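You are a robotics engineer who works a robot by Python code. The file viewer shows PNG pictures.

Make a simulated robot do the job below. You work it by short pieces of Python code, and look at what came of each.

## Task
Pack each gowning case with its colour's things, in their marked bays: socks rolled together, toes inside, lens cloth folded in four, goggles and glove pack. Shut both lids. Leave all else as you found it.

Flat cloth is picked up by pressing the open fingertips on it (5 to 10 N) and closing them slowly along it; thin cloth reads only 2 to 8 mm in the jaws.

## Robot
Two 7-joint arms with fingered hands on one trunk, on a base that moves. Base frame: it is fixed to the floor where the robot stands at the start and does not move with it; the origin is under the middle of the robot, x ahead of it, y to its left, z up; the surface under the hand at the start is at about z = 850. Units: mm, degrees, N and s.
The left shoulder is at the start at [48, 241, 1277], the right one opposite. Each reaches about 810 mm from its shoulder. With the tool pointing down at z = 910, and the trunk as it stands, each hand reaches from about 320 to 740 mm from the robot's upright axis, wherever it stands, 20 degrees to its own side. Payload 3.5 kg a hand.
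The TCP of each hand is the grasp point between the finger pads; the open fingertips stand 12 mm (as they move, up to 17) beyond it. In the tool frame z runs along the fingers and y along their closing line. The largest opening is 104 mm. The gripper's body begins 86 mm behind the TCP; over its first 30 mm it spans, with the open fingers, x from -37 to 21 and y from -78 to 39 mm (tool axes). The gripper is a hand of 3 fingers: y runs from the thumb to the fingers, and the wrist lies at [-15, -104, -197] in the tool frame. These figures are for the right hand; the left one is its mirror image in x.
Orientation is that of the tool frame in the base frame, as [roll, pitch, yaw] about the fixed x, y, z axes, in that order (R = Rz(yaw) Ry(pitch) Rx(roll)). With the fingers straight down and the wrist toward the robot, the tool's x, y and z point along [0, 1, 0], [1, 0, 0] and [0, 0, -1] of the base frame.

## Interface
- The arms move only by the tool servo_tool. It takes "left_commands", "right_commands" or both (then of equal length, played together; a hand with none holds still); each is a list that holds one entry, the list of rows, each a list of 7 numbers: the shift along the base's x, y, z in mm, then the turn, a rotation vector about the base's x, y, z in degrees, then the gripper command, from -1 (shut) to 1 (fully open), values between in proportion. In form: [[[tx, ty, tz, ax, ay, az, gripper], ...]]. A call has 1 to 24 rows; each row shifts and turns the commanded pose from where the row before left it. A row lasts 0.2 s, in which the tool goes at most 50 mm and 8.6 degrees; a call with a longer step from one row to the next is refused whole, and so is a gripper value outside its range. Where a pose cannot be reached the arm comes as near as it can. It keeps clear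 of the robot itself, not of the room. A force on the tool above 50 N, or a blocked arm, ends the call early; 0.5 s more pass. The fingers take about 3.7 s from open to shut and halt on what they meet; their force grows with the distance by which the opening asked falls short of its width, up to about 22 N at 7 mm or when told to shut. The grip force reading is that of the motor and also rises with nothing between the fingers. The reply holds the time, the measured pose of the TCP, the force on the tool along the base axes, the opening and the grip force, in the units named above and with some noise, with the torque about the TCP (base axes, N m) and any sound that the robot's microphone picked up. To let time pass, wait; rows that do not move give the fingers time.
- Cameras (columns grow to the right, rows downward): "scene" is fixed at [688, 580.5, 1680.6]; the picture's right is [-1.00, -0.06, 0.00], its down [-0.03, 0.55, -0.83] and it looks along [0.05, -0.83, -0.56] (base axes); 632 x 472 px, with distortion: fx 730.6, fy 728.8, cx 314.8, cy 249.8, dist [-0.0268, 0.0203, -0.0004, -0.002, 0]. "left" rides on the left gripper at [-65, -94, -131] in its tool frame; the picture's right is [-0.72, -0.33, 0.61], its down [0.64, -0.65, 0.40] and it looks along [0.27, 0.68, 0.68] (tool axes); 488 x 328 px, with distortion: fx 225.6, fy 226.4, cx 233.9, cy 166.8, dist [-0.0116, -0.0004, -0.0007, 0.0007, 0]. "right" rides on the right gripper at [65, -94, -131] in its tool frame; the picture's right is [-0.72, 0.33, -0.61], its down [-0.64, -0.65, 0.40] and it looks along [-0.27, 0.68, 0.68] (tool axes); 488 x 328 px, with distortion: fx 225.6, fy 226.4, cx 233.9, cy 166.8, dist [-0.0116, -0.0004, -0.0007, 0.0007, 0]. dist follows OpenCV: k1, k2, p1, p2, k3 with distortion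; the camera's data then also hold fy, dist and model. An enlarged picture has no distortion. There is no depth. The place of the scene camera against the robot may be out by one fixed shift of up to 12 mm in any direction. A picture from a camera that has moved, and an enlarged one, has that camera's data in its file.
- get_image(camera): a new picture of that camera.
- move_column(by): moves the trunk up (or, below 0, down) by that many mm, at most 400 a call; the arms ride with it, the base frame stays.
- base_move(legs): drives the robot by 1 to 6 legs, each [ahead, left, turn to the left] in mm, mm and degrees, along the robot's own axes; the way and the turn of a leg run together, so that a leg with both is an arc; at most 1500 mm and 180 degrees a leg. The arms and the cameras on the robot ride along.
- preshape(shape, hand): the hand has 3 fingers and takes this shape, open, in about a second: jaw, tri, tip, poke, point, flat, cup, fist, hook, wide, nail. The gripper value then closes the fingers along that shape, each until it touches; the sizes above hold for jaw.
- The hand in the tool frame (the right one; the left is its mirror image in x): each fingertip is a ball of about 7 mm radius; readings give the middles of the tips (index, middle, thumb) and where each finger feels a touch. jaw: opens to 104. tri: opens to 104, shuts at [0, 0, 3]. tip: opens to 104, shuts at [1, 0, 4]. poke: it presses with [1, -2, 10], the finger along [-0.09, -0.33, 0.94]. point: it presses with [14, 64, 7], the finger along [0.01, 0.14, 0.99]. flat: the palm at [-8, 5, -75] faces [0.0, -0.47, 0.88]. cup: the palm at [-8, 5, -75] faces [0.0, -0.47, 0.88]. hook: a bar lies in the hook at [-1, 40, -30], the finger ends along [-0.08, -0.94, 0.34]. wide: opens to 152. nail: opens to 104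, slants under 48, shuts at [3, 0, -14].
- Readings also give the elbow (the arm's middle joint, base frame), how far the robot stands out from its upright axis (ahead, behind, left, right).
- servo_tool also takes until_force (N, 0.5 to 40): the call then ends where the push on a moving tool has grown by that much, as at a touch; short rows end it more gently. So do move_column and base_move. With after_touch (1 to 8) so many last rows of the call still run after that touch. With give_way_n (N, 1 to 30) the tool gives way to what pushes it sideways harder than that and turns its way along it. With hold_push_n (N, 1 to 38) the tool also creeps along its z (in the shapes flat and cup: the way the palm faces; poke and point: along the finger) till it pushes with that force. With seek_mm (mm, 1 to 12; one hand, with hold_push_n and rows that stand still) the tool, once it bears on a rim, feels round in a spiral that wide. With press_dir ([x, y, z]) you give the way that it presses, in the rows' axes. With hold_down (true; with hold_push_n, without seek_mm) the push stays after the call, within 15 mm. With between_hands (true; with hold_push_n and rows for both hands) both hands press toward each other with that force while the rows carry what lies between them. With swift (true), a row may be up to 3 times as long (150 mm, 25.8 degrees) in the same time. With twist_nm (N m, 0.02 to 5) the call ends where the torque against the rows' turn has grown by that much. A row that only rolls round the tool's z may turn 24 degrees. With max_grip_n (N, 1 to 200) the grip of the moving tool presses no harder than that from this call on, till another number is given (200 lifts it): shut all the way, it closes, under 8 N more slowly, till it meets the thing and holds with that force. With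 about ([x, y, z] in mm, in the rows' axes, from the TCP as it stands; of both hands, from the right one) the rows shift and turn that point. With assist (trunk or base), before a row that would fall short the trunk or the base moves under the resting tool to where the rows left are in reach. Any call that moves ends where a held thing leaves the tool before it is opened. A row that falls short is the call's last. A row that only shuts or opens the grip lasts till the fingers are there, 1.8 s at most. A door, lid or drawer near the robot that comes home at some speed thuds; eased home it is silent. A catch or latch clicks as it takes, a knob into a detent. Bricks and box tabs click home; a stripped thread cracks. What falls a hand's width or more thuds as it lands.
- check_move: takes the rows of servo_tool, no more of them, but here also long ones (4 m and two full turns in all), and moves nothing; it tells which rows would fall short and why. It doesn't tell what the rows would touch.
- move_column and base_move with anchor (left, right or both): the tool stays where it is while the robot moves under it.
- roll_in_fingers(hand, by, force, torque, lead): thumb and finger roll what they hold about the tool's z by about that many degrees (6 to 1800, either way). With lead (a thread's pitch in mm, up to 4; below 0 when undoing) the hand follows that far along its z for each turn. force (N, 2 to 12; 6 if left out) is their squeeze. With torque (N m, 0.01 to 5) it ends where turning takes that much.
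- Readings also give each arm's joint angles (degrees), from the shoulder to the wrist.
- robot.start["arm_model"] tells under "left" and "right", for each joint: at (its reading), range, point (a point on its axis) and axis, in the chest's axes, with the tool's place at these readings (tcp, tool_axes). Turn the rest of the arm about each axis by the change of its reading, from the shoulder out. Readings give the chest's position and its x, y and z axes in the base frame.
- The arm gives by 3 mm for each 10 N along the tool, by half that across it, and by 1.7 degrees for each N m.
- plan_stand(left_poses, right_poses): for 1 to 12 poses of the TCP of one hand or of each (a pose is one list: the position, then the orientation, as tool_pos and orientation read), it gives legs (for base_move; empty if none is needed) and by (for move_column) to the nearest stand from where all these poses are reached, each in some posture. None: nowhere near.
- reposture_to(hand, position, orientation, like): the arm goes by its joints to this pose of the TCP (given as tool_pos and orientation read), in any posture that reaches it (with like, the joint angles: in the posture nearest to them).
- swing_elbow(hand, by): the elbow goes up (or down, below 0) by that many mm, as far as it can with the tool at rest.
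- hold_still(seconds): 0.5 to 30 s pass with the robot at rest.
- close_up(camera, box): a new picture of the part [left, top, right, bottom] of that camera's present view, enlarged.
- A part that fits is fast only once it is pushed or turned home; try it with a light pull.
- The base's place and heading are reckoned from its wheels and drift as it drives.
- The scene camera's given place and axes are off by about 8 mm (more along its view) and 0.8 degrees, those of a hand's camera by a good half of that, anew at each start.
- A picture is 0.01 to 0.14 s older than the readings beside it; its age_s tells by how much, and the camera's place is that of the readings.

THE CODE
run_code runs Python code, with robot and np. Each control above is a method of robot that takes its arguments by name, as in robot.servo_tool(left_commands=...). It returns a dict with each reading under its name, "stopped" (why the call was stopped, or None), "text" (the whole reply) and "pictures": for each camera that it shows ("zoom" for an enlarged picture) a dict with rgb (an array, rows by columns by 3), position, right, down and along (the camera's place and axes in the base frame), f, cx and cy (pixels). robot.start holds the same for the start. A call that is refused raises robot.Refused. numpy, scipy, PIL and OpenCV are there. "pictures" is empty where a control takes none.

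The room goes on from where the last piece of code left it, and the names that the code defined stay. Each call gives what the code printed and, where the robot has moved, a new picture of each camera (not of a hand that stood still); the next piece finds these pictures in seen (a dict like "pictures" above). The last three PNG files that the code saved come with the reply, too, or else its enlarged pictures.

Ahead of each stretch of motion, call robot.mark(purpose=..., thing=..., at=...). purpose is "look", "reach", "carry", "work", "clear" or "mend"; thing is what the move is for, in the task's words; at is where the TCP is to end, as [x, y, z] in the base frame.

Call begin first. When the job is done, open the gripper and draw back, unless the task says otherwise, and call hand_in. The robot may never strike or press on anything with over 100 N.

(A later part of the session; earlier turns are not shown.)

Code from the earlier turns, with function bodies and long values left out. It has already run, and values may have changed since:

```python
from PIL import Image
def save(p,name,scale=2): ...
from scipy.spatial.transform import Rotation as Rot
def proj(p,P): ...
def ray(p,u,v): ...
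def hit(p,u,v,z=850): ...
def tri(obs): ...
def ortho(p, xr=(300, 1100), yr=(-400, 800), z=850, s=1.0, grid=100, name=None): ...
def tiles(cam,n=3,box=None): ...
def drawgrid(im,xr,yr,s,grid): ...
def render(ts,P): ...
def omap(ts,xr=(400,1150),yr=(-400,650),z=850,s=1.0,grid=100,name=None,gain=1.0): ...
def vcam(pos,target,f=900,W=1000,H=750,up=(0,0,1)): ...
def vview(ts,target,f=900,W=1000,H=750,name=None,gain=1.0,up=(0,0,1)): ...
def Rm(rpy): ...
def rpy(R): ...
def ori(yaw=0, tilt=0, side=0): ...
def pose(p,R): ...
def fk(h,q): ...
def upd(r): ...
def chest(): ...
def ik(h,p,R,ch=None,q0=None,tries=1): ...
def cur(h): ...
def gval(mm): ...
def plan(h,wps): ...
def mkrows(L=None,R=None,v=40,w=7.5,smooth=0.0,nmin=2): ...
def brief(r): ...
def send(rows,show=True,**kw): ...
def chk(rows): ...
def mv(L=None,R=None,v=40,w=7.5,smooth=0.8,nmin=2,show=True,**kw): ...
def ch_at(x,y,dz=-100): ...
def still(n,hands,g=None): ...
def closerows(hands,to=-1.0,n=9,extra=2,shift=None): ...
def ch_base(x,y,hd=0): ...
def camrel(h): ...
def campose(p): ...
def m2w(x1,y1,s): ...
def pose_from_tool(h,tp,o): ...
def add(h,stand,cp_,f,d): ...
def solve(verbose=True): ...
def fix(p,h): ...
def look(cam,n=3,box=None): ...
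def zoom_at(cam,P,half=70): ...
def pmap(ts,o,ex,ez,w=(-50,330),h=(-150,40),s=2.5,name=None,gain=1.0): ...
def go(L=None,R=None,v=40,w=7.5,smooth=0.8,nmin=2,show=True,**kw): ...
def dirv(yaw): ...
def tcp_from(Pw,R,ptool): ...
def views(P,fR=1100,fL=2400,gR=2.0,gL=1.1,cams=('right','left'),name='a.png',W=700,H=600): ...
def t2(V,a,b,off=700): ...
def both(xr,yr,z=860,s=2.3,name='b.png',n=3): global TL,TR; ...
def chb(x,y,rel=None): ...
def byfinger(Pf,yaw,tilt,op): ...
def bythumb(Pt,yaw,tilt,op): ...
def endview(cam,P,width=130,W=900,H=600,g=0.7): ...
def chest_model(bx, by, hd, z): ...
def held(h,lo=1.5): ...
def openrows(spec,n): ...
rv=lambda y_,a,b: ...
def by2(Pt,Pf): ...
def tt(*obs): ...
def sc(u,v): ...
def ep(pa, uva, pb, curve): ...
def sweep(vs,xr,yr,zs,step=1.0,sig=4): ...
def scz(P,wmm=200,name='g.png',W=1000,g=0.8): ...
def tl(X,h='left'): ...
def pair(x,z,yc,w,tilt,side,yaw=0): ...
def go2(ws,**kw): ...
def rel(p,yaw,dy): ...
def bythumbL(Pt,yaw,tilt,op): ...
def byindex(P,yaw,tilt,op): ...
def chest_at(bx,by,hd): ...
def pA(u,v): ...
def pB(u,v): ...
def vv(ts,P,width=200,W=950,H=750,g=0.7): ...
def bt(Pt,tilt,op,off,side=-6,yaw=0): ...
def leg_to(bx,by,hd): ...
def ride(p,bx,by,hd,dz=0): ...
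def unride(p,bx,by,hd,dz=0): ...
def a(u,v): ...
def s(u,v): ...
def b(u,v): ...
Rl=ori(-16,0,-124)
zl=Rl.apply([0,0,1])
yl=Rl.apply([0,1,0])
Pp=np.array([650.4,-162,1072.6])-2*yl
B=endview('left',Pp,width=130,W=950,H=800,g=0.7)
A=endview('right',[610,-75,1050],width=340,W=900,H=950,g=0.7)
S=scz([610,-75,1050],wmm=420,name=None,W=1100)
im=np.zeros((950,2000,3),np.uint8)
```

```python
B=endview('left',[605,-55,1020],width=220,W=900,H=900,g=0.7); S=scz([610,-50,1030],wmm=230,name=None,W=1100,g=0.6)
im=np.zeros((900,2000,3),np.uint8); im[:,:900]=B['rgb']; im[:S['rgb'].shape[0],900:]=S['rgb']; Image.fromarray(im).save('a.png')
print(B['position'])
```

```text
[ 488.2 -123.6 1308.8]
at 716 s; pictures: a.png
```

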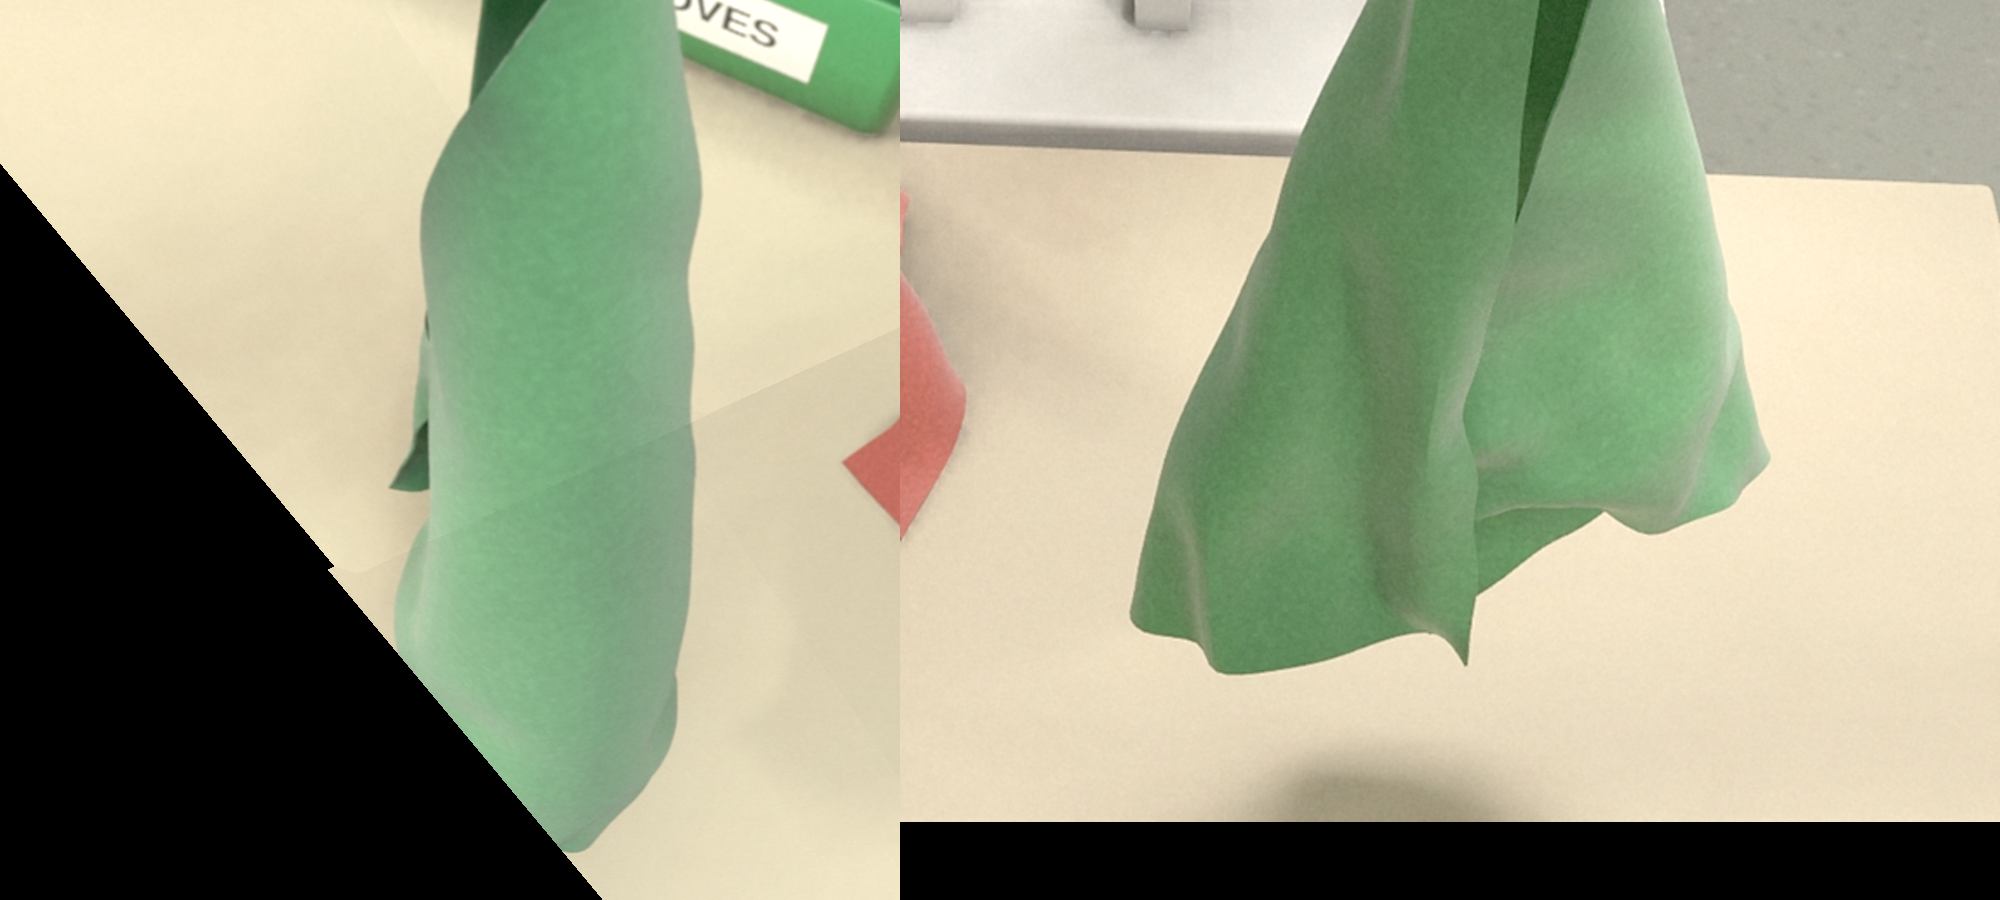

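```python
print('c3',tt(b(389,488),s(1467,665)))
print('rim robot side',tt(b(578,852),s(1769,459),(A,271,740)))
print('far bulge',ep(S,(1131-900,612),A,[(590,560),(593,620),(575,645),(545,662),(538,700),(517,715),(520,797)]))
print('far bulge2',ep(S,(1220-900,672),A,[(590,560),(593,620),(575,645),(545,662),(538,700),(517,715),(520,797)]))
print('c2 low',ep(A,(460,885),S,[(700,515),(577,597),(400,700)]))
print('e1 bulge',ep(S,(1652-900,533),B,[(430,520),(394,610),(420,690),(500,770)]))
```

```text
c3 ([603.1, -37.3, 980.8], array([0.6, 0.6]))
rim robot side ([535.2, -117.6, 974.3], array([13.4,  8.8,  7.3]))
far bulge (array([673.8, -69.7, 956.6]), np.float64(0.03))
far bulge2 (array([653.3, -73. , 934.9]), np.float64(0.02))
c2 low (array([ 595.5, -128.8,  896.4]), np.float64(0.18))
e1 bulge (array([563.7, -66.4, 992. ]), np.float64(0.04))
at 716 s; pictures: none, as the robot has not moved
```

```python
for P in ([540,-40,1205],[520,-60,1205],[500,-40,1200]):
    for yl_ in (-150,-165,-175):
        e,q,el=ik('left',P,ori(yl_,10,-3),q0=[111,23,-73,105,57,-95,-60],tries=1); 
        c3=np.array(P)+Rot.from_euler('z',yl_,degrees=True).apply([-7,33,-224]); yr=yl_+210
        e2,q2,el2=ik('right',c3+[0,0,12],ori(yr,0,75))
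        print(P,yl_,round(e,1),q.round(),'| R',yr,round(e2,1),q2.round(),el2.round())
print('edge', ep(B,(428,422),S,[(567,665),(577,597),(577,470),(564,420),(590,300)]), ep(B,(427,490),S,[(567,665),(535,633),(480,640),(400,665)]))
```

```text
[540, -40, 1205] -150 17.2 [ 123.   12. -107.   49.  161. -112. -100.] | R 60 0.2 [ 68.  -9. -10.  23.  81. -99. -17.] [ 410. -308. 1084.]
[540, -40, 1205] -165 39.8 [ 127.   10. -113.   54.  161. -112. -113.] | R 45 0.0 [ 47.  -0. -17.  65.  87. -85.   6.] [ 351. -351.  990.]
[540, -40, 1205] -175 51.9 [ 131.    8. -118.   57.  161. -112. -124.] | R 35 0.0 [ 39.   4. -19.  81.  85. -74.  16.] [ 317. -372.  961.]
[520, -60, 1205] -150 6.7 [ 122.   10. -104.   50.  161. -112.  -96.] | R 60 0.0 [  58.   -4.  -15.   45.   87. -100.   -6.] [ 385. -332. 1033.]
[520, -60, 1205] -165 30.6 [ 126.    9. -108.   55.  161. -112. -108.] | R 45 0.0 [ 43.   3. -17.  74.  89. -85.  10.] [ 333. -370.  974.]
[520, -60, 1205] -175 43.9 [ 129.    7. -113.   59.  161. -112. -119.] | R 35 0.0 [ 35.   8. -18.  88.  86. -75.  18.] [ 300. -391.  950.]
[500, -40, 1200] -150 0.1 [ 118.   16.  -94.   59.  155. -112.  -90.] | R 60 0.0 [ 53.  -5. -18.  53.  88. -97.  -2.] [ 369. -328. 1013.]
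[500, -40, 1200] -165 20.4 [ 126.   13. -108.   62.  161. -112. -107.] | R 45 0.0 [ 40.   3. -20.  79.  88. -82.  12.] [ 320. -366.  962.]
[500, -40, 1200] -175 33.6 [ 130.   11. -113.   65.  161. -112. -117.] | R 35 0.0 [ 32.   7. -21.  92.  84. -72.  20.] [ 286. -387.  942.]
edge (array([ 605. ,  -48.9, 1029.1]), np.float64(0.0)) (array([608.1, -45.9, 978.5]), np.float64(0.02))
at 716 s; pictures: none, as the robot has not moved
```

```python
for P in ([600,10,1200],[580,30,1200]):
    for yw in (0,-15,-30):
        for sd in (45,65):
            e,q,el=ik('left',P,ori(yw,5,sd)); print(P,yw,sd,round(e,1),q.round(),el.round())
```

```text
[600, 10, 1200] 0 45 0.0 [ 128.   11. -101.   93.   66. -112.   56.] [ 402.  149. 1352.]
[600, 10, 1200] 0 65 0.0 [ 134.   -1. -117.   88.   69. -112.   51.] [ 390.   86. 1371.]
[600, 10, 1200] -15 45 0.0 [ 122.   19.  -91.  105.   57. -109.   46.] [ 408.  192. 1325.]
[600, 10, 1200] -15 65 0.0 [ 129.    9. -107.  104.   55. -112.   46.] [ 402.  141. 1354.]
[600, 10, 1200] -30 45 0.0 [121.  27. -88. 114.  55. -99.  37.] [ 398.  233. 1316.]
[600, 10, 1200] -30 65 0.0 [ 126.   19. -102.  117.   46. -106.   39.] [ 401.  191. 1340.]
[580, 30, 1200] 0 45 0.0 [ 131.   15. -102.  101.   69. -112.   59.] [ 392.  171. 1363.]
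[580, 30, 1200] 0 65 0.0 [ 137.    2. -118.   97.   72. -112.   56.] [ 380.  105. 1386.]
[580, 30, 1200] -15 45 0.0 [ 122.   23.  -90.  112.   58. -112.   48.] [ 401.  214. 1325.]
[580, 30, 1200] -15 65 0.0 [ 133.   12. -109.  111.   59. -112.   50.] [ 390.  158. 1369.]
[580, 30, 1200] -30 45 0.0 [ 121.   32.  -87.  120.   56. -101.   38.] [ 388.  254. 1314.]
[580, 30, 1200] -30 65 0.0 [ 127.   23. -101.  123.   46. -108.   40.] [ 394.  212. 1341.]
at 716 s; pictures: none, as the robot has not moved
```

```python
robot.mark(purpose="mend",thing="green lens cloth",at=[600,10,1200])
r=go(L=[([600,10,1200],ori(-12,14,58),None)],v=35,w=8)
held('left',0.5)
A=endview('right',[600,10,1040],width=340,W=900,H=950,g=0.7); S=scz([600,10,1050],wmm=420,name=None,W=1100)
im=np.zeros((950,2000,3),np.uint8); im[:,:900]=A['rgb']; im[:S['rgb'].shape[0],900:]=S['rgb']; Image.fromarray(im).save('a.png')
```

```text
t=717.6 stop=None
  L p=[599.8, 10.0, 1200.1] o=[154.6, -55.4, 99.7] F=[1.2, -3.0, 0.7] open=2.5 gf=16.5 q=[134, 9, -112, 106, 58, -107, 60]
  R p=[600.2, -288.9, 1084.6] o=[-179.6, -61.7, 89.5] F=[-2.9, 0.4, 0.4] open=26.6 gf=0.1 q=[35, 32, -3, 110, 73, -70, 48] | left joints allow a turn about the tool's z of: [130.0, -70.0] | robot x, y, heading: [71.5, -119.2, -0.5] | chest position: [117.6, -118.6, 1206.6]
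at 719 s; pictures: scene, left, a.png
```

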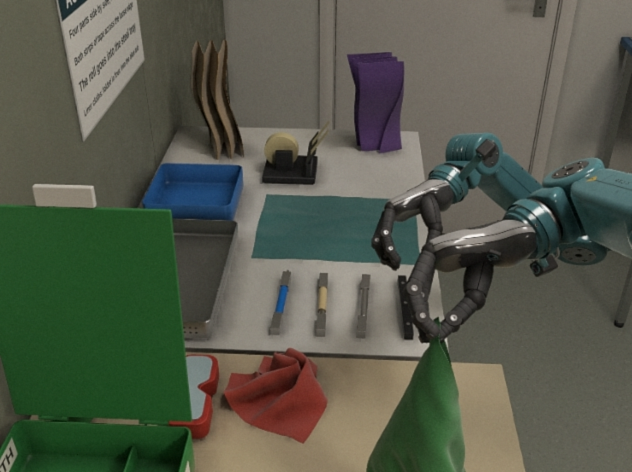

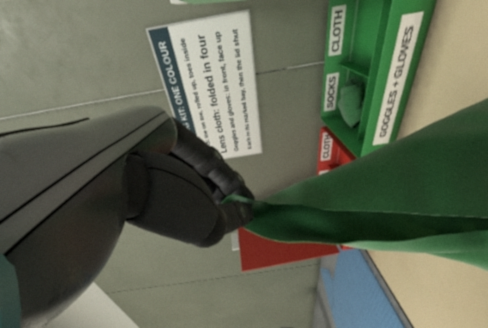

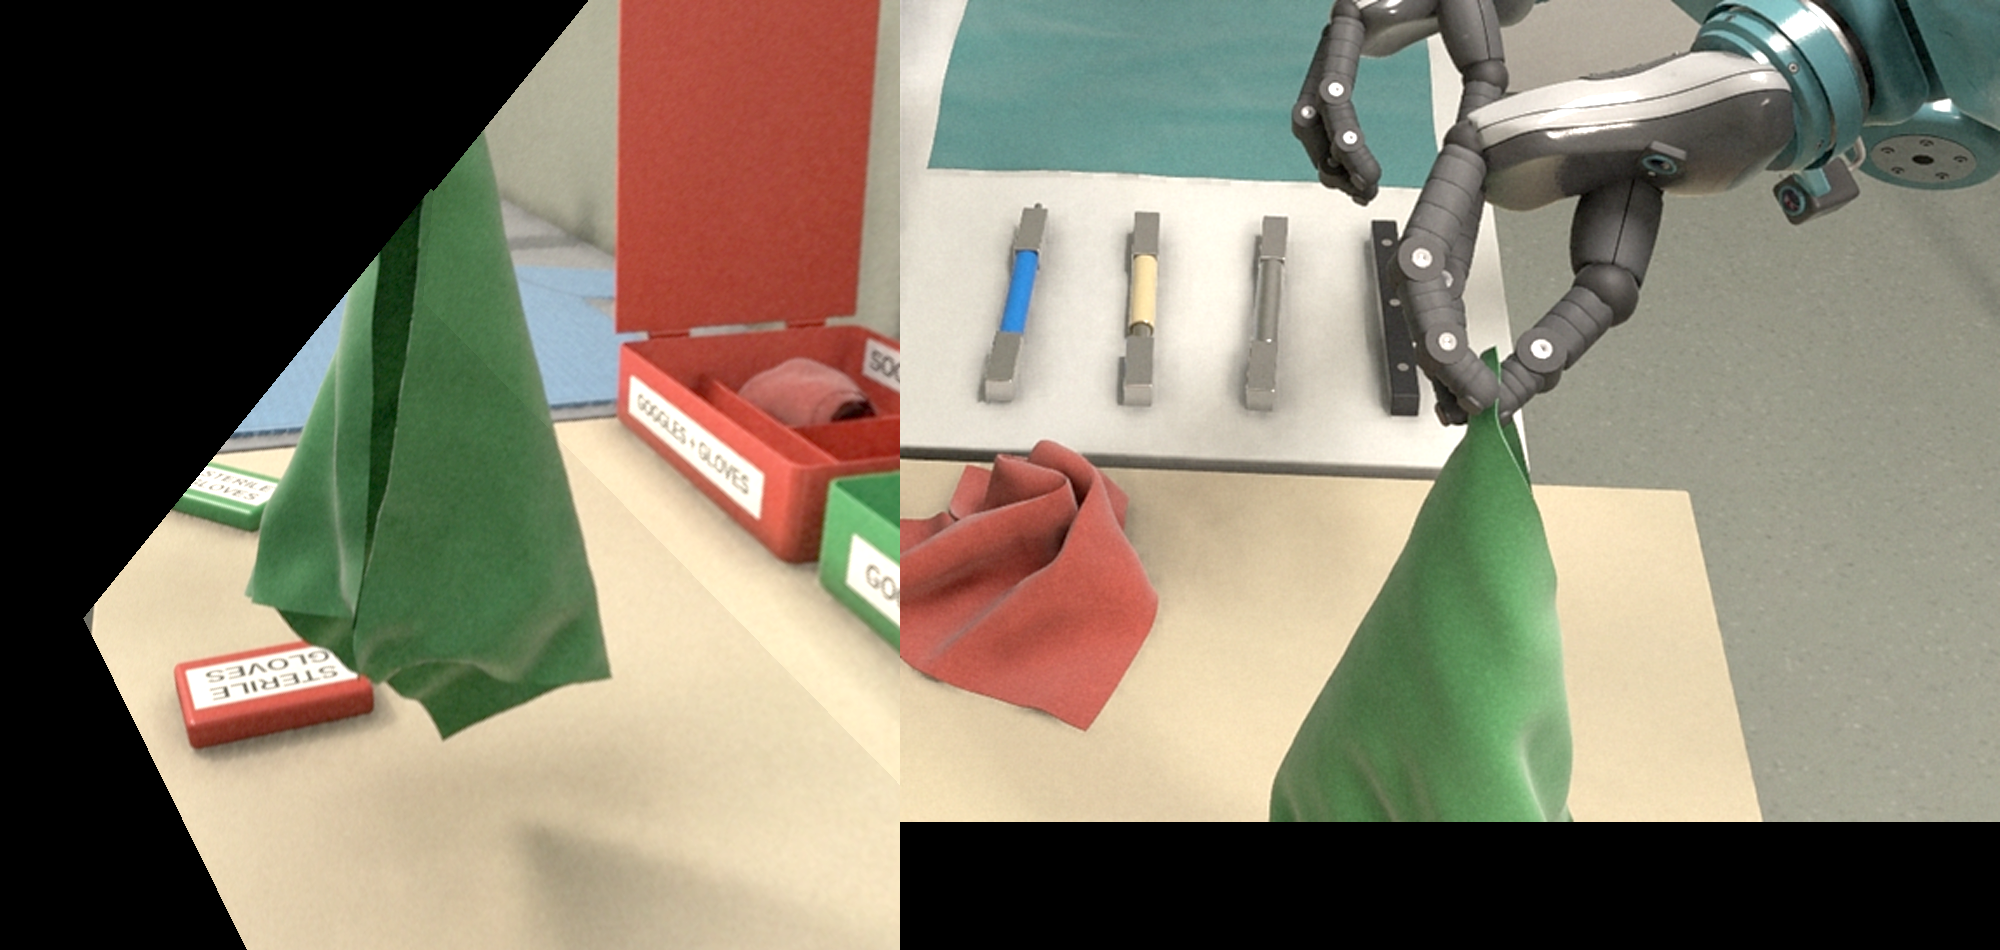

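```python
A=endview('right',[590,-25,1000],width=150,W=950,H=900,g=0.7); B=endview('left',[590,-20,1060],width=200,W=950,H=900,g=0.7)
Image.fromarray(np.hstack([A['rgb'],B['rgb']])).save('a.png'); print(A['position'],B['position'])
```

```text
[ 505.7 -372.2 1203.7] [ 480.2 -107.5 1193. ]
at 723 s; pictures: a.png
```

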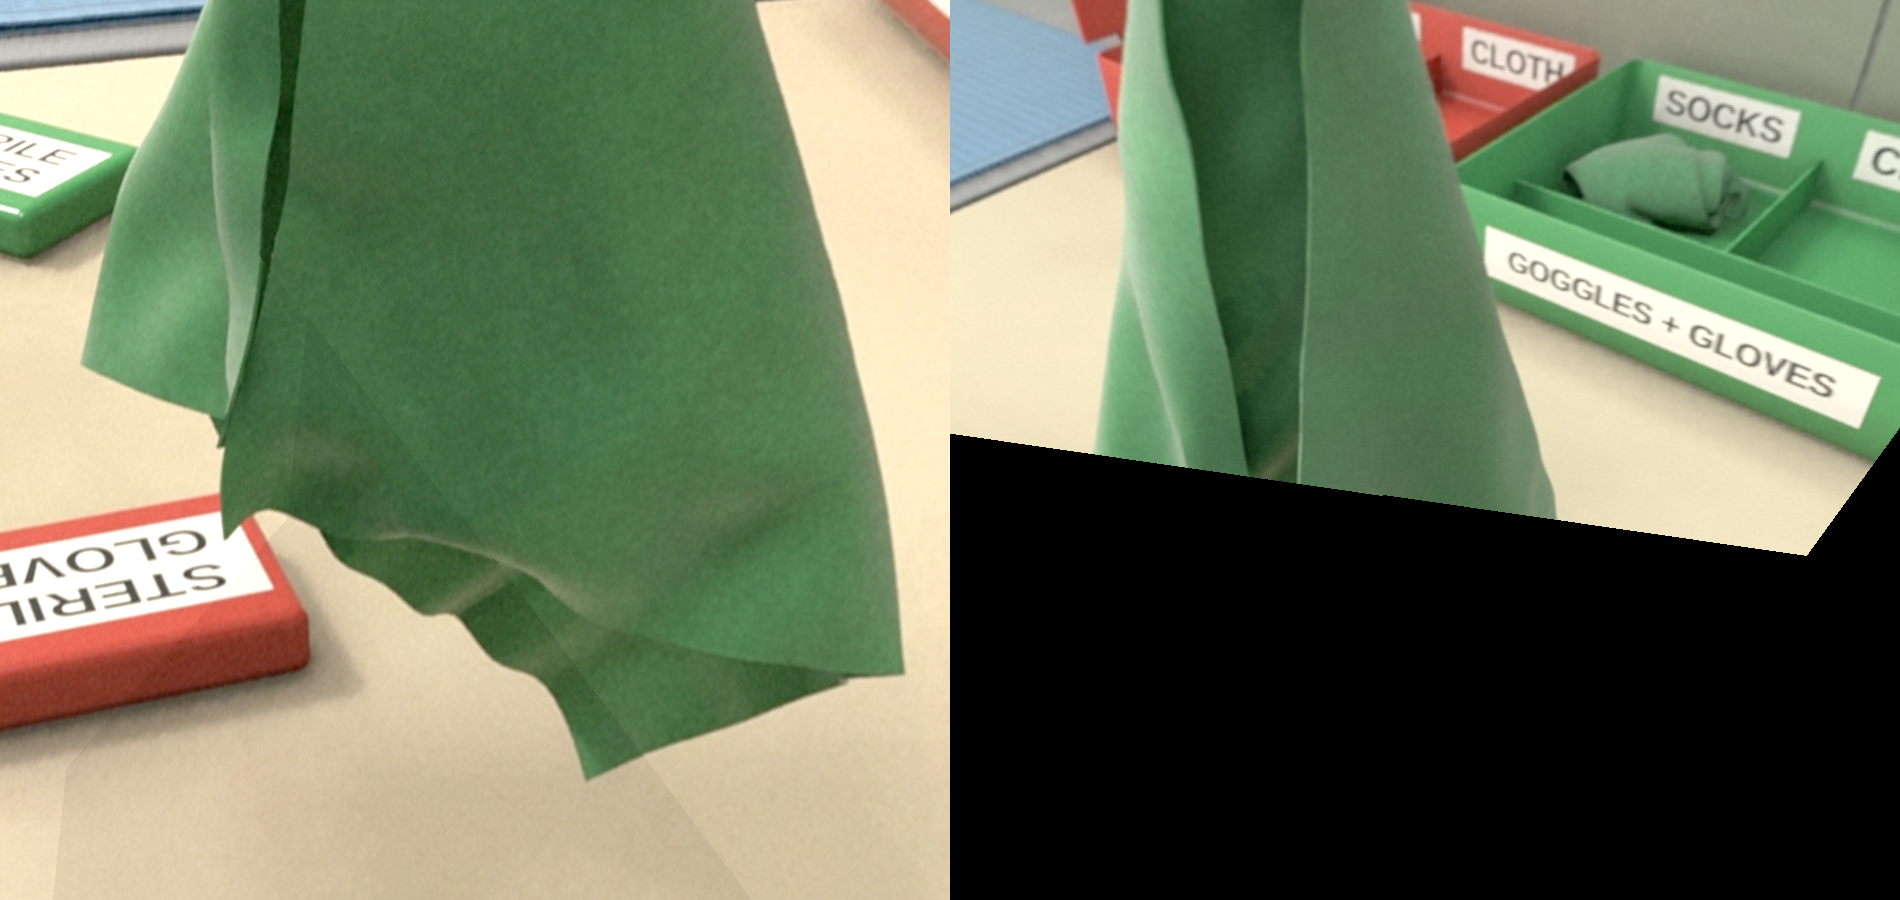

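```python
def onray(v,u,vv_,P,dist):
    o,d=ray(v,u,vv_); d=d/np.linalg.norm(d); w=o-np.array(P); b_=w@d; disc=b_*b_-(w@w-dist*dist)
    return [(o+d*t).round(1) for t in (-b_-np.sqrt(disc),-b_+np.sqrt(disc))] if disc>0 else None
pL=cur('left')[0]
for dd in (215,222,228): print(dd,onray(A,226,538,pL,dd),onray(A,220,445,pL,dd))
print('e1',ep(B,(1300-950,470),A,[(305,0),(290,150),(270,270),(240,390),(222,470)]),ep(B,(1306-950,250),A,[(330,-300),(305,0),(290,150),(270,270),(240,390),(222,470)]))
print('e2',ep(B,(1245-950,470),A,[(280,0),(268,200),(255,320),(225,420)]))
```

```text
215 [array([ 535.2, -140.4, 1060.7]), array([548.4, -36.4, 996.6])] [array([ 533.1, -155.9, 1080.7]), array([553.3,   3.1, 990.3])]
222 [array([ 532.9, -158.4, 1071.8]), array([550.7, -18.4, 985.5])] [array([ 531.4, -169.2, 1088.3]), array([555. ,  16.4, 982.8])]
228 [array([ 531.3, -171. , 1079.6]), array([552.3,  -5.8, 977.7])] [array([ 530.1, -179.5, 1094.1]), array([556.3,  26.7, 976.9])]
e1 (array([ 567.7,   -5.4, 1062.2]), np.float64(0.06)) (array([ 572.8,   -8.4, 1111.9]), np.float64(0.1))
e2 (array([ 566.6,   11.3, 1052.7]), np.float64(0.11))
at 723 s; pictures: none, as the robot has not moved
```

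```python
Rr=ori(-58,0,78); zr=Rr.apply([0,0,1]); print(zr)
Pc=np.array([601,-32,981.])+[14,0,15]
robot.mark(purpose="mend",thing="green lens cloth",at=Pc.round().tolist())
r=go(L=[([630,0,1200],ori(-12,14,58),None),([650,-10,1200],ori(-12,14,58),None)],R=[([560,-170,1030],ori(-35,0,72),22),(Pc-62*zr,Rr,20)],v=32)
A2=endview('right',Pc,width=150,W=1000,H=900,g=0.7); Image.fromarray(A2['rgb']).save('a.png'); print(A2['position'])
```

```text
[ 0.8  0.5 -0.2]
t=727.1 stop=None
  L p=[650.2, -10.2, 1199.8] o=[154.7, -55.2, 99.0] F=[0.4, -3.2, 0.4] open=2.5 gf=16.1 q=[130, 4, -113, 92, 55, -101, 54]
  R p=[563.5, -65.0, 1008.8] o=[179.5, -78.2, 32.6] F=[-5.6, 1.4, -0.7] open=21.8 gf=0.1 q=[30, 0, -66, 108, -53, -86, 144] | left joints allow a turn about the tool's z of: [110.0, -60.0] | right joints allow a turn about the tool's z of: [20.0, -360.0] | robot x, y, heading: [71.5, -119.2, -0.5] | chest position: [117.7, -118.6, 1206.5]
[ 417.2  -44.7 1098.7]
at 727 s; pictures: scene, right, left, a.png
```

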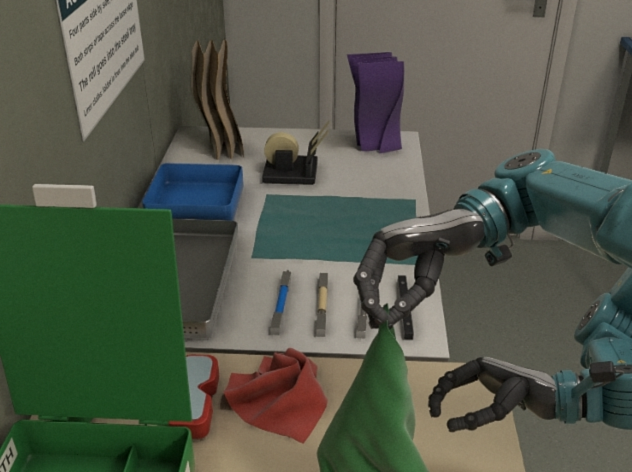

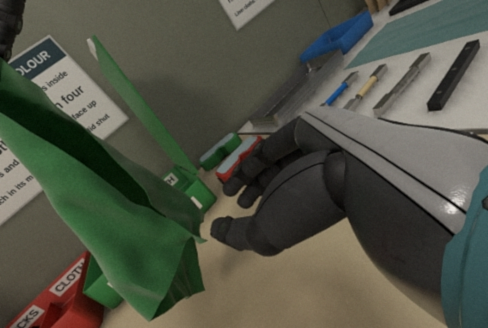

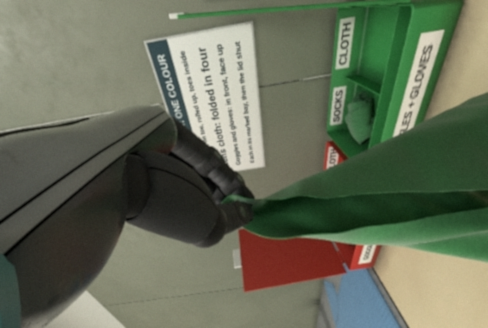

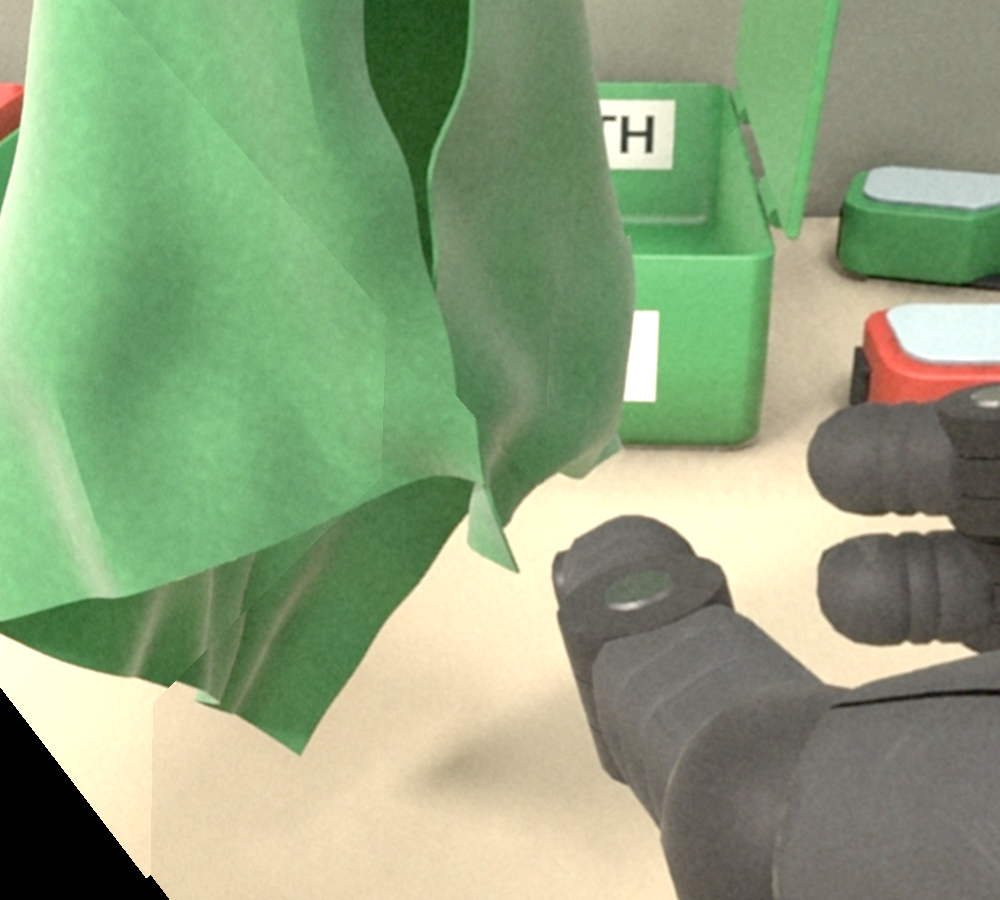

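```python
sh=cur('left')[0]-pL; print(sh)
As=dict(A); As['position']=A['position']+sh
Bs=dict(B); Bs['position']=B['position']+sh
for ua in [(226,538),(220,445),(212,413)]:
    for ub in [(517,572),(500,528),(485,484),(470,545)]:
        print(ua,ub,tt((As,*ua),(A2,*ub)))
e1c=[(470,0),(465,90),(440,150),(430,200),(437,290),(455,380),(480,450),(500,528)]
e2c=[(365,0),(368,75),(405,170),(420,260),(445,330),(457,395),(475,415),(485,484),(517,572)]
for ua in [(290,150),(270,270),(240,390),(222,470)]: print('e1',ua,ep(As,ua,A2,e1c),'e2',ep(As,ua,A2,e2c))
for ua in [(268,200),(255,320),(232,400)]: print('e2',ua,ep(As,ua,A2,e2c))
print('c2',tt((As,586,779),(A2,301,754)))
Z1=endview('right',[610,-30,990],width=70,W=1000,H=900,g=0.6); Image.fromarray(Z1['rgb']).save('a.png')
```

```text
[ 50.4 -20.2  -0.3]
(226, 538) (517, 572) ([601.5, -35.3, 983.1], array([0., 0.]))
(226, 538) (500, 528) ([602.9, -34.1, 986.0], array([3.4, 3.4]))
(226, 538) (485, 484) ([604.1, -33.3, 989.2], array([6.8, 6.8]))
(226, 538) (470, 545) ([603.4, -29.6, 982.9], array([3.1, 3.1]))
(220, 445) (517, 572) ([598.8, -33.0, 992.2], array([6.8, 6.8]))
(220, 445) (500, 528) ([600.5, -31.6, 994.7], array([3.5, 3.5]))
(220, 445) (485, 484) ([601.9, -30.6, 997.5], array([0.2, 0.2]))
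(220, 445) (470, 545) ([600.9, -27.2, 991.8], array([3.8, 3.8]))
(212, 413) (517, 572) ([596.9, -32.4, 995.7], array([8.9, 8.9]))
(212, 413) (500, 528) ([598.7, -31.0, 998.1], array([5.7, 5.7]))
(212, 413) (485, 484) ([600.2, -29.9, 1000.8], array([2.4, 2.4]))
(212, 413) (470, 545) ([599.0, -26.6, 995.4], array([6., 6.]))
e1 (290, 150) (array([ 616. ,  -25.3, 1045.1]), np.float64(0.02)) e2 (array([ 617.2,  -17.4, 1041.6]), np.float64(0.04))
e1 (270, 270) (array([ 612.4,  -23.2, 1024.1]), np.float64(0.03)) e2 (array([ 612.6,  -22. , 1023.5]), np.float64(0.05))
e1 (240, 390) (array([ 606. ,  -28. , 1005.9]), np.float64(0.06)) e2 (array([ 605.9,  -28.9, 1006.3]), np.float64(0.02))
e1 (222, 470) (array([601.9, -32. , 993.8]), np.float64(0.05)) e2 (array([601.9, -31.8, 993.7]), np.float64(0.06))
e2 (268, 200) (array([ 613. ,  -19.8, 1034.6]), np.float64(0.01))
e2 (255, 320) (array([ 609.4,  -24.8, 1016.4]), np.float64(0.0))
e2 (232, 400) (array([ 604.4,  -29.4, 1005. ]), np.float64(0.01))
c2 ([678.8, 16.7, 884.0], array([0.5, 0.5]))
at 731 s; pictures: a.png
```

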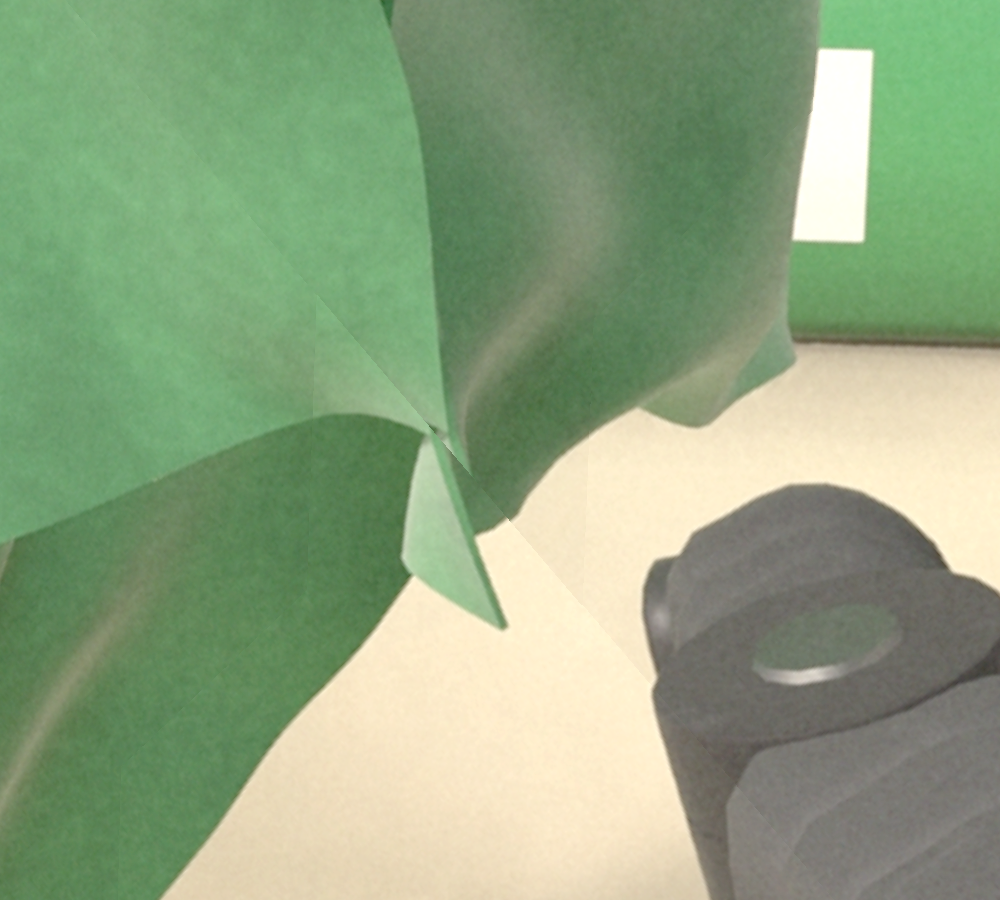

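```python
for t in (0,-10,-20):
  for sd in (48,58):
    for yw in (-12,-25):
        e,q,el=ik('left',[650,-10,1200],ori(yw,t,sd)); print(t,sd,yw,round(e,1),q.round(),el.round())
```

```text
0 48 -12 0.0 [ 129.    7. -106.   83.   67.  -97.   40.] [ 400.  131. 1357.]
0 48 -25 0.0 [ 131.   15. -106.   94.   65.  -88.   36.] [ 393.  169. 1363.]
0 58 -12 0.0 [ 130.    3. -111.   83.   64. -100.   39.] [ 400.  108. 1357.]
0 58 -25 0.0 [ 132.   10. -110.   95.   60.  -91.   37.] [ 393.  148. 1368.]
-10 48 -12 0.0 [ 127.    4. -104.   73.   72.  -99.   28.] [ 405.  115. 1350.]
-10 48 -25 0.0 [ 129.   11. -103.   84.   71.  -91.   24.] [ 399.  151. 1357.]
-10 58 -12 0.0 [ 128.    1. -109.   74.   68. -101.   27.] [ 403.   97. 1350.]
-10 58 -25 0.0 [ 131.    8. -108.   87.   67.  -93.   24.] [ 397.  136. 1363.]
-20 48 -12 0.0 [ 125.   -0. -102.   60.   75. -102.   16.] [ 409.   91. 1338.]
-20 48 -25 0.0 [ 127.    7. -102.   73.   75.  -96.   12.] [ 406.  127. 1349.]
-20 58 -12 0.0 [ 126.   -2. -107.   64.   72. -103.   15.] [ 407.   80. 1340.]
-20 58 -25 0.0 [ 129.    5. -106.   78.   71.  -96.   13.] [ 402.  119. 1355.]
at 731 s; pictures: none, as the robot has not moved
```

```python
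r=go(L=[([665,-10,1200],ori(-12,-18,58),None)],v=30,w=7)
held('left',0.5)
A2=endview('right',[620,-25,1010],width=190,W=1000,H=900,g=0.7); S=scz([640,-30,1040],wmm=300,name=None,W=1000)
im=np.zeros((900,2000,3),np.uint8); im[:,:1000]=A2['rgb']; im[:S['rgb'].shape[0],1000:]=S['rgb']; Image.fromarray(im).save('a.png')
```

```text
t=736.3 stop=None
  L p=[664.3, -9.8, 1199.9] o=[-148.3, -53.7, 51.6] F=[1.8, -2.7, 0.2] open=2.5 gf=16.0 q=[124, -3, -107, 60, 70, -100, 13]
  R p=[563.4, -64.9, 1009.0] o=[180.0, -78.2, 32.1] F=[-5.7, 1.9, -0.8] open=21.8 gf=0.0 q=[30, 0, -66, 108, -53, -86, 144] | left joints allow a turn about the tool's z of: [40.0, -70.0] | robot x, y, heading: [71.5, -119.2, -0.5] | chest position: [117.4, -118.6, 1206.7]
at 737 s; pictures: scene, left, a.png
```

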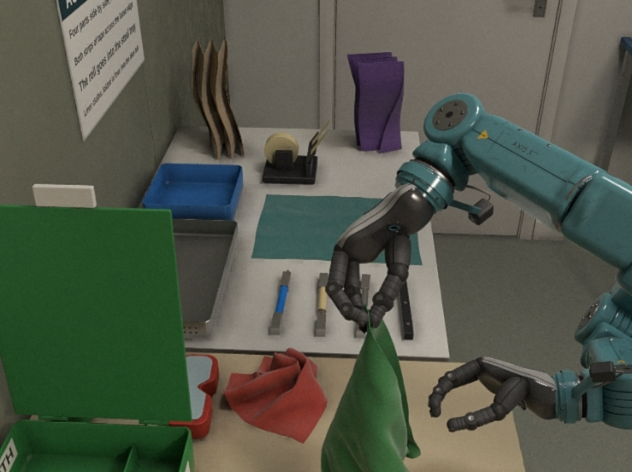

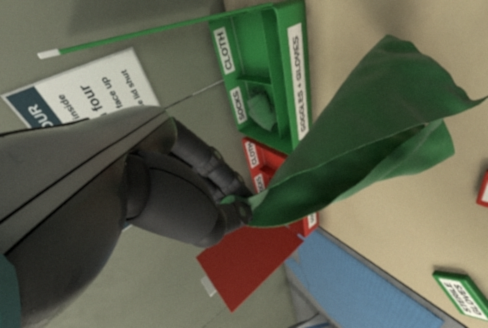

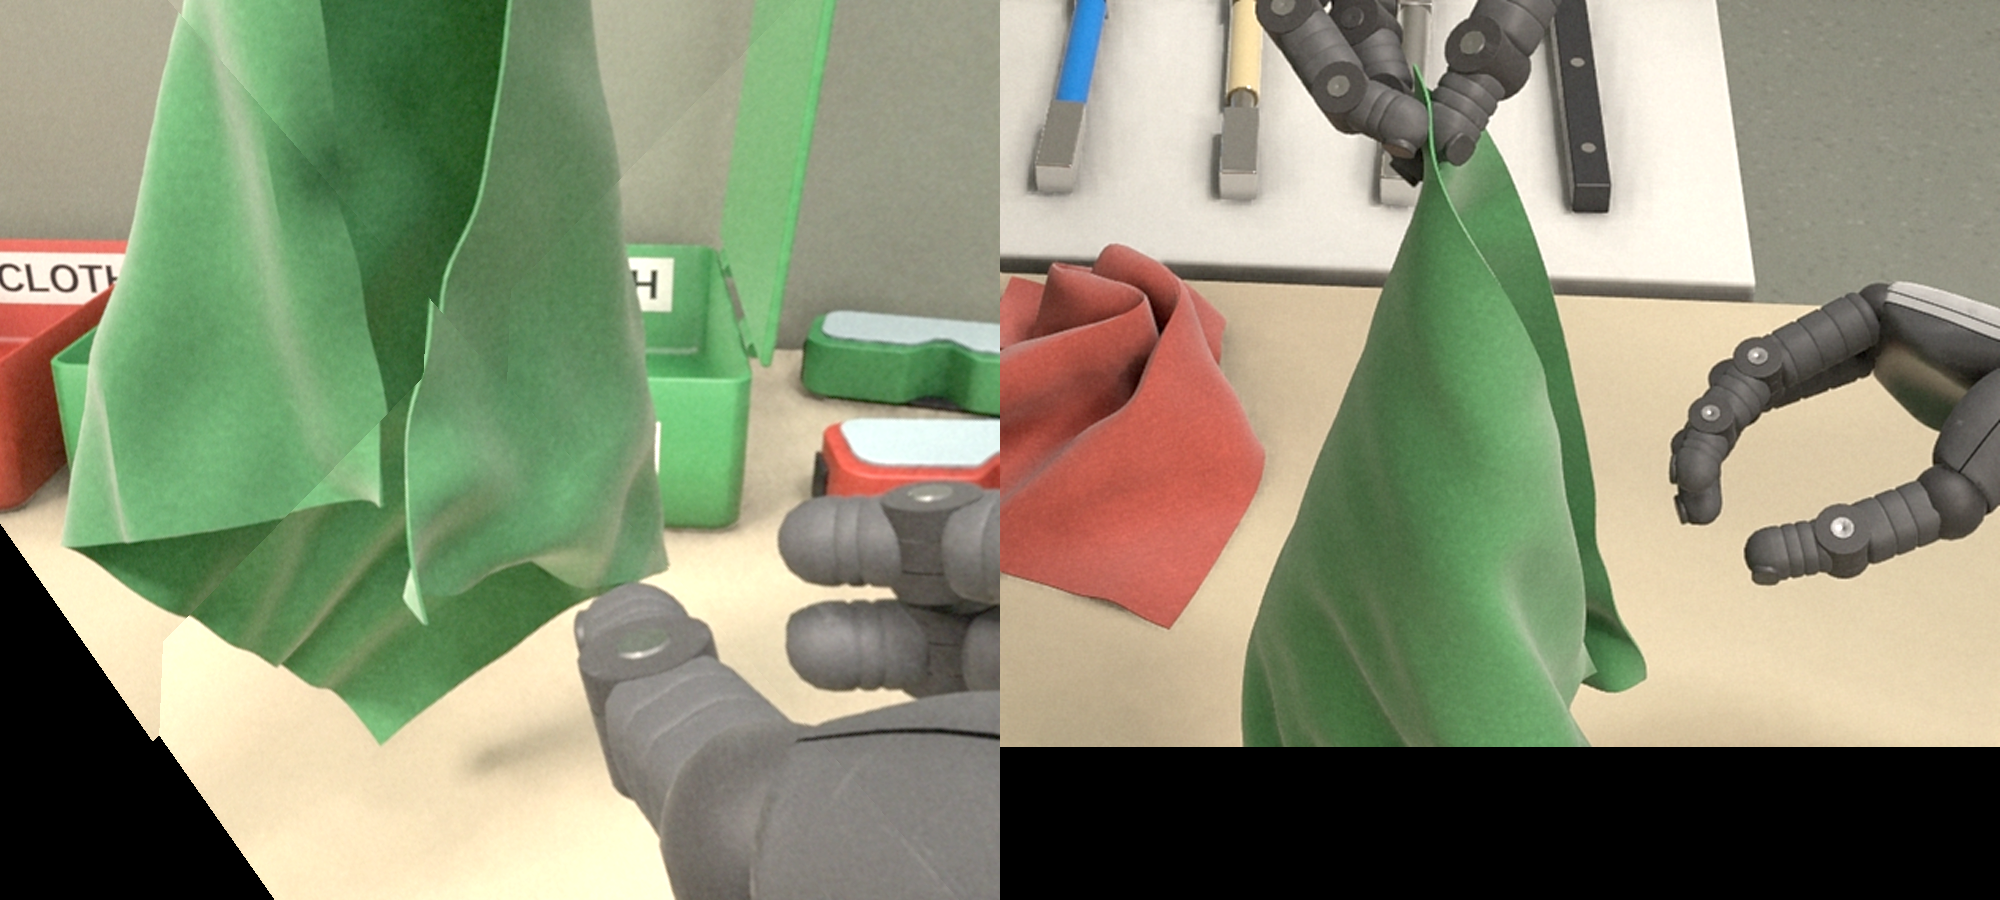

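```python
A2=endview('right',[615,-20,1000],width=130,W=950,H=900,g=0.7); B=endview('left',[615,-20,1000],width=150,W=950,H=900,g=0.7)
Image.fromarray(np.hstack([A2['rgb'],B['rgb']])).save('a.png'); print(A2['position'],B['position'])
```

```text
[ 417.2  -44.7 1098.6] [ 554.4 -128.9 1243.1]
at 741 s; pictures: a.png
```

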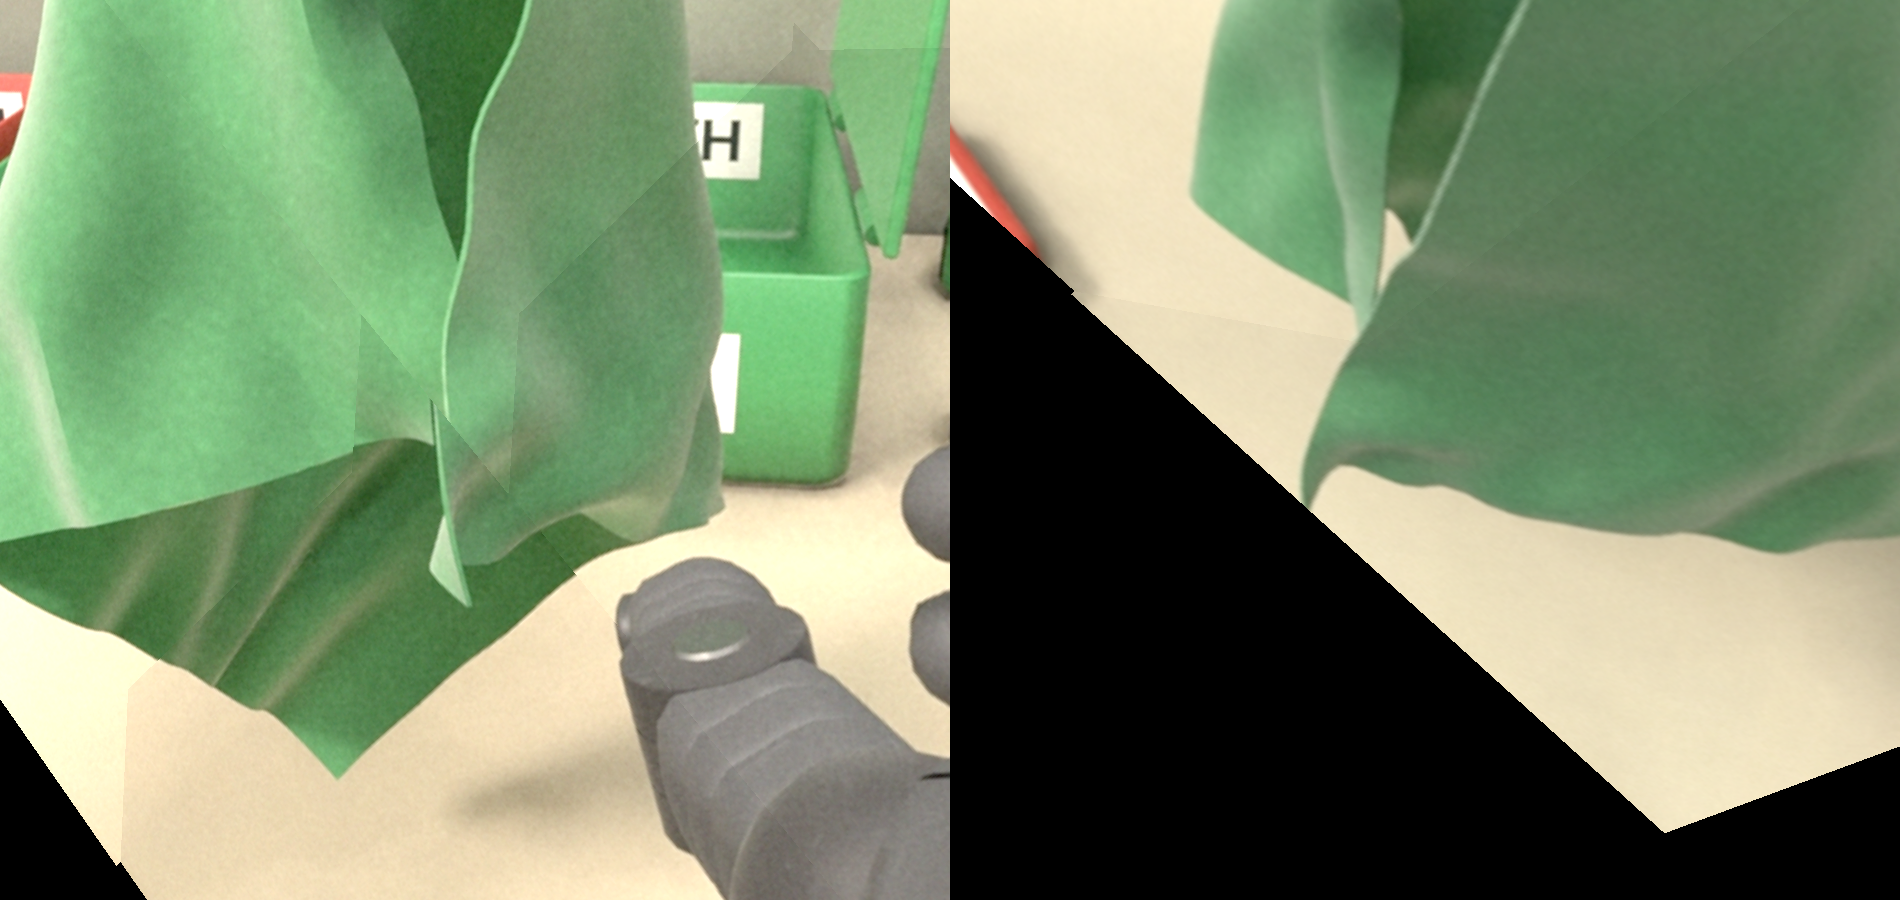

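```python
import time; time.sleep(1.5)
A2=endview('right',[612,-18,1000],width=110,W=950,H=900,g=0.7); B=endview('left',[615,-15,1000],width=130,W=950,H=900,g=0.7)
Image.fromarray(np.hstack([A2['rgb'],B['rgb']])).save('a.png')
```

```text
at 741 s; pictures: a.png
```

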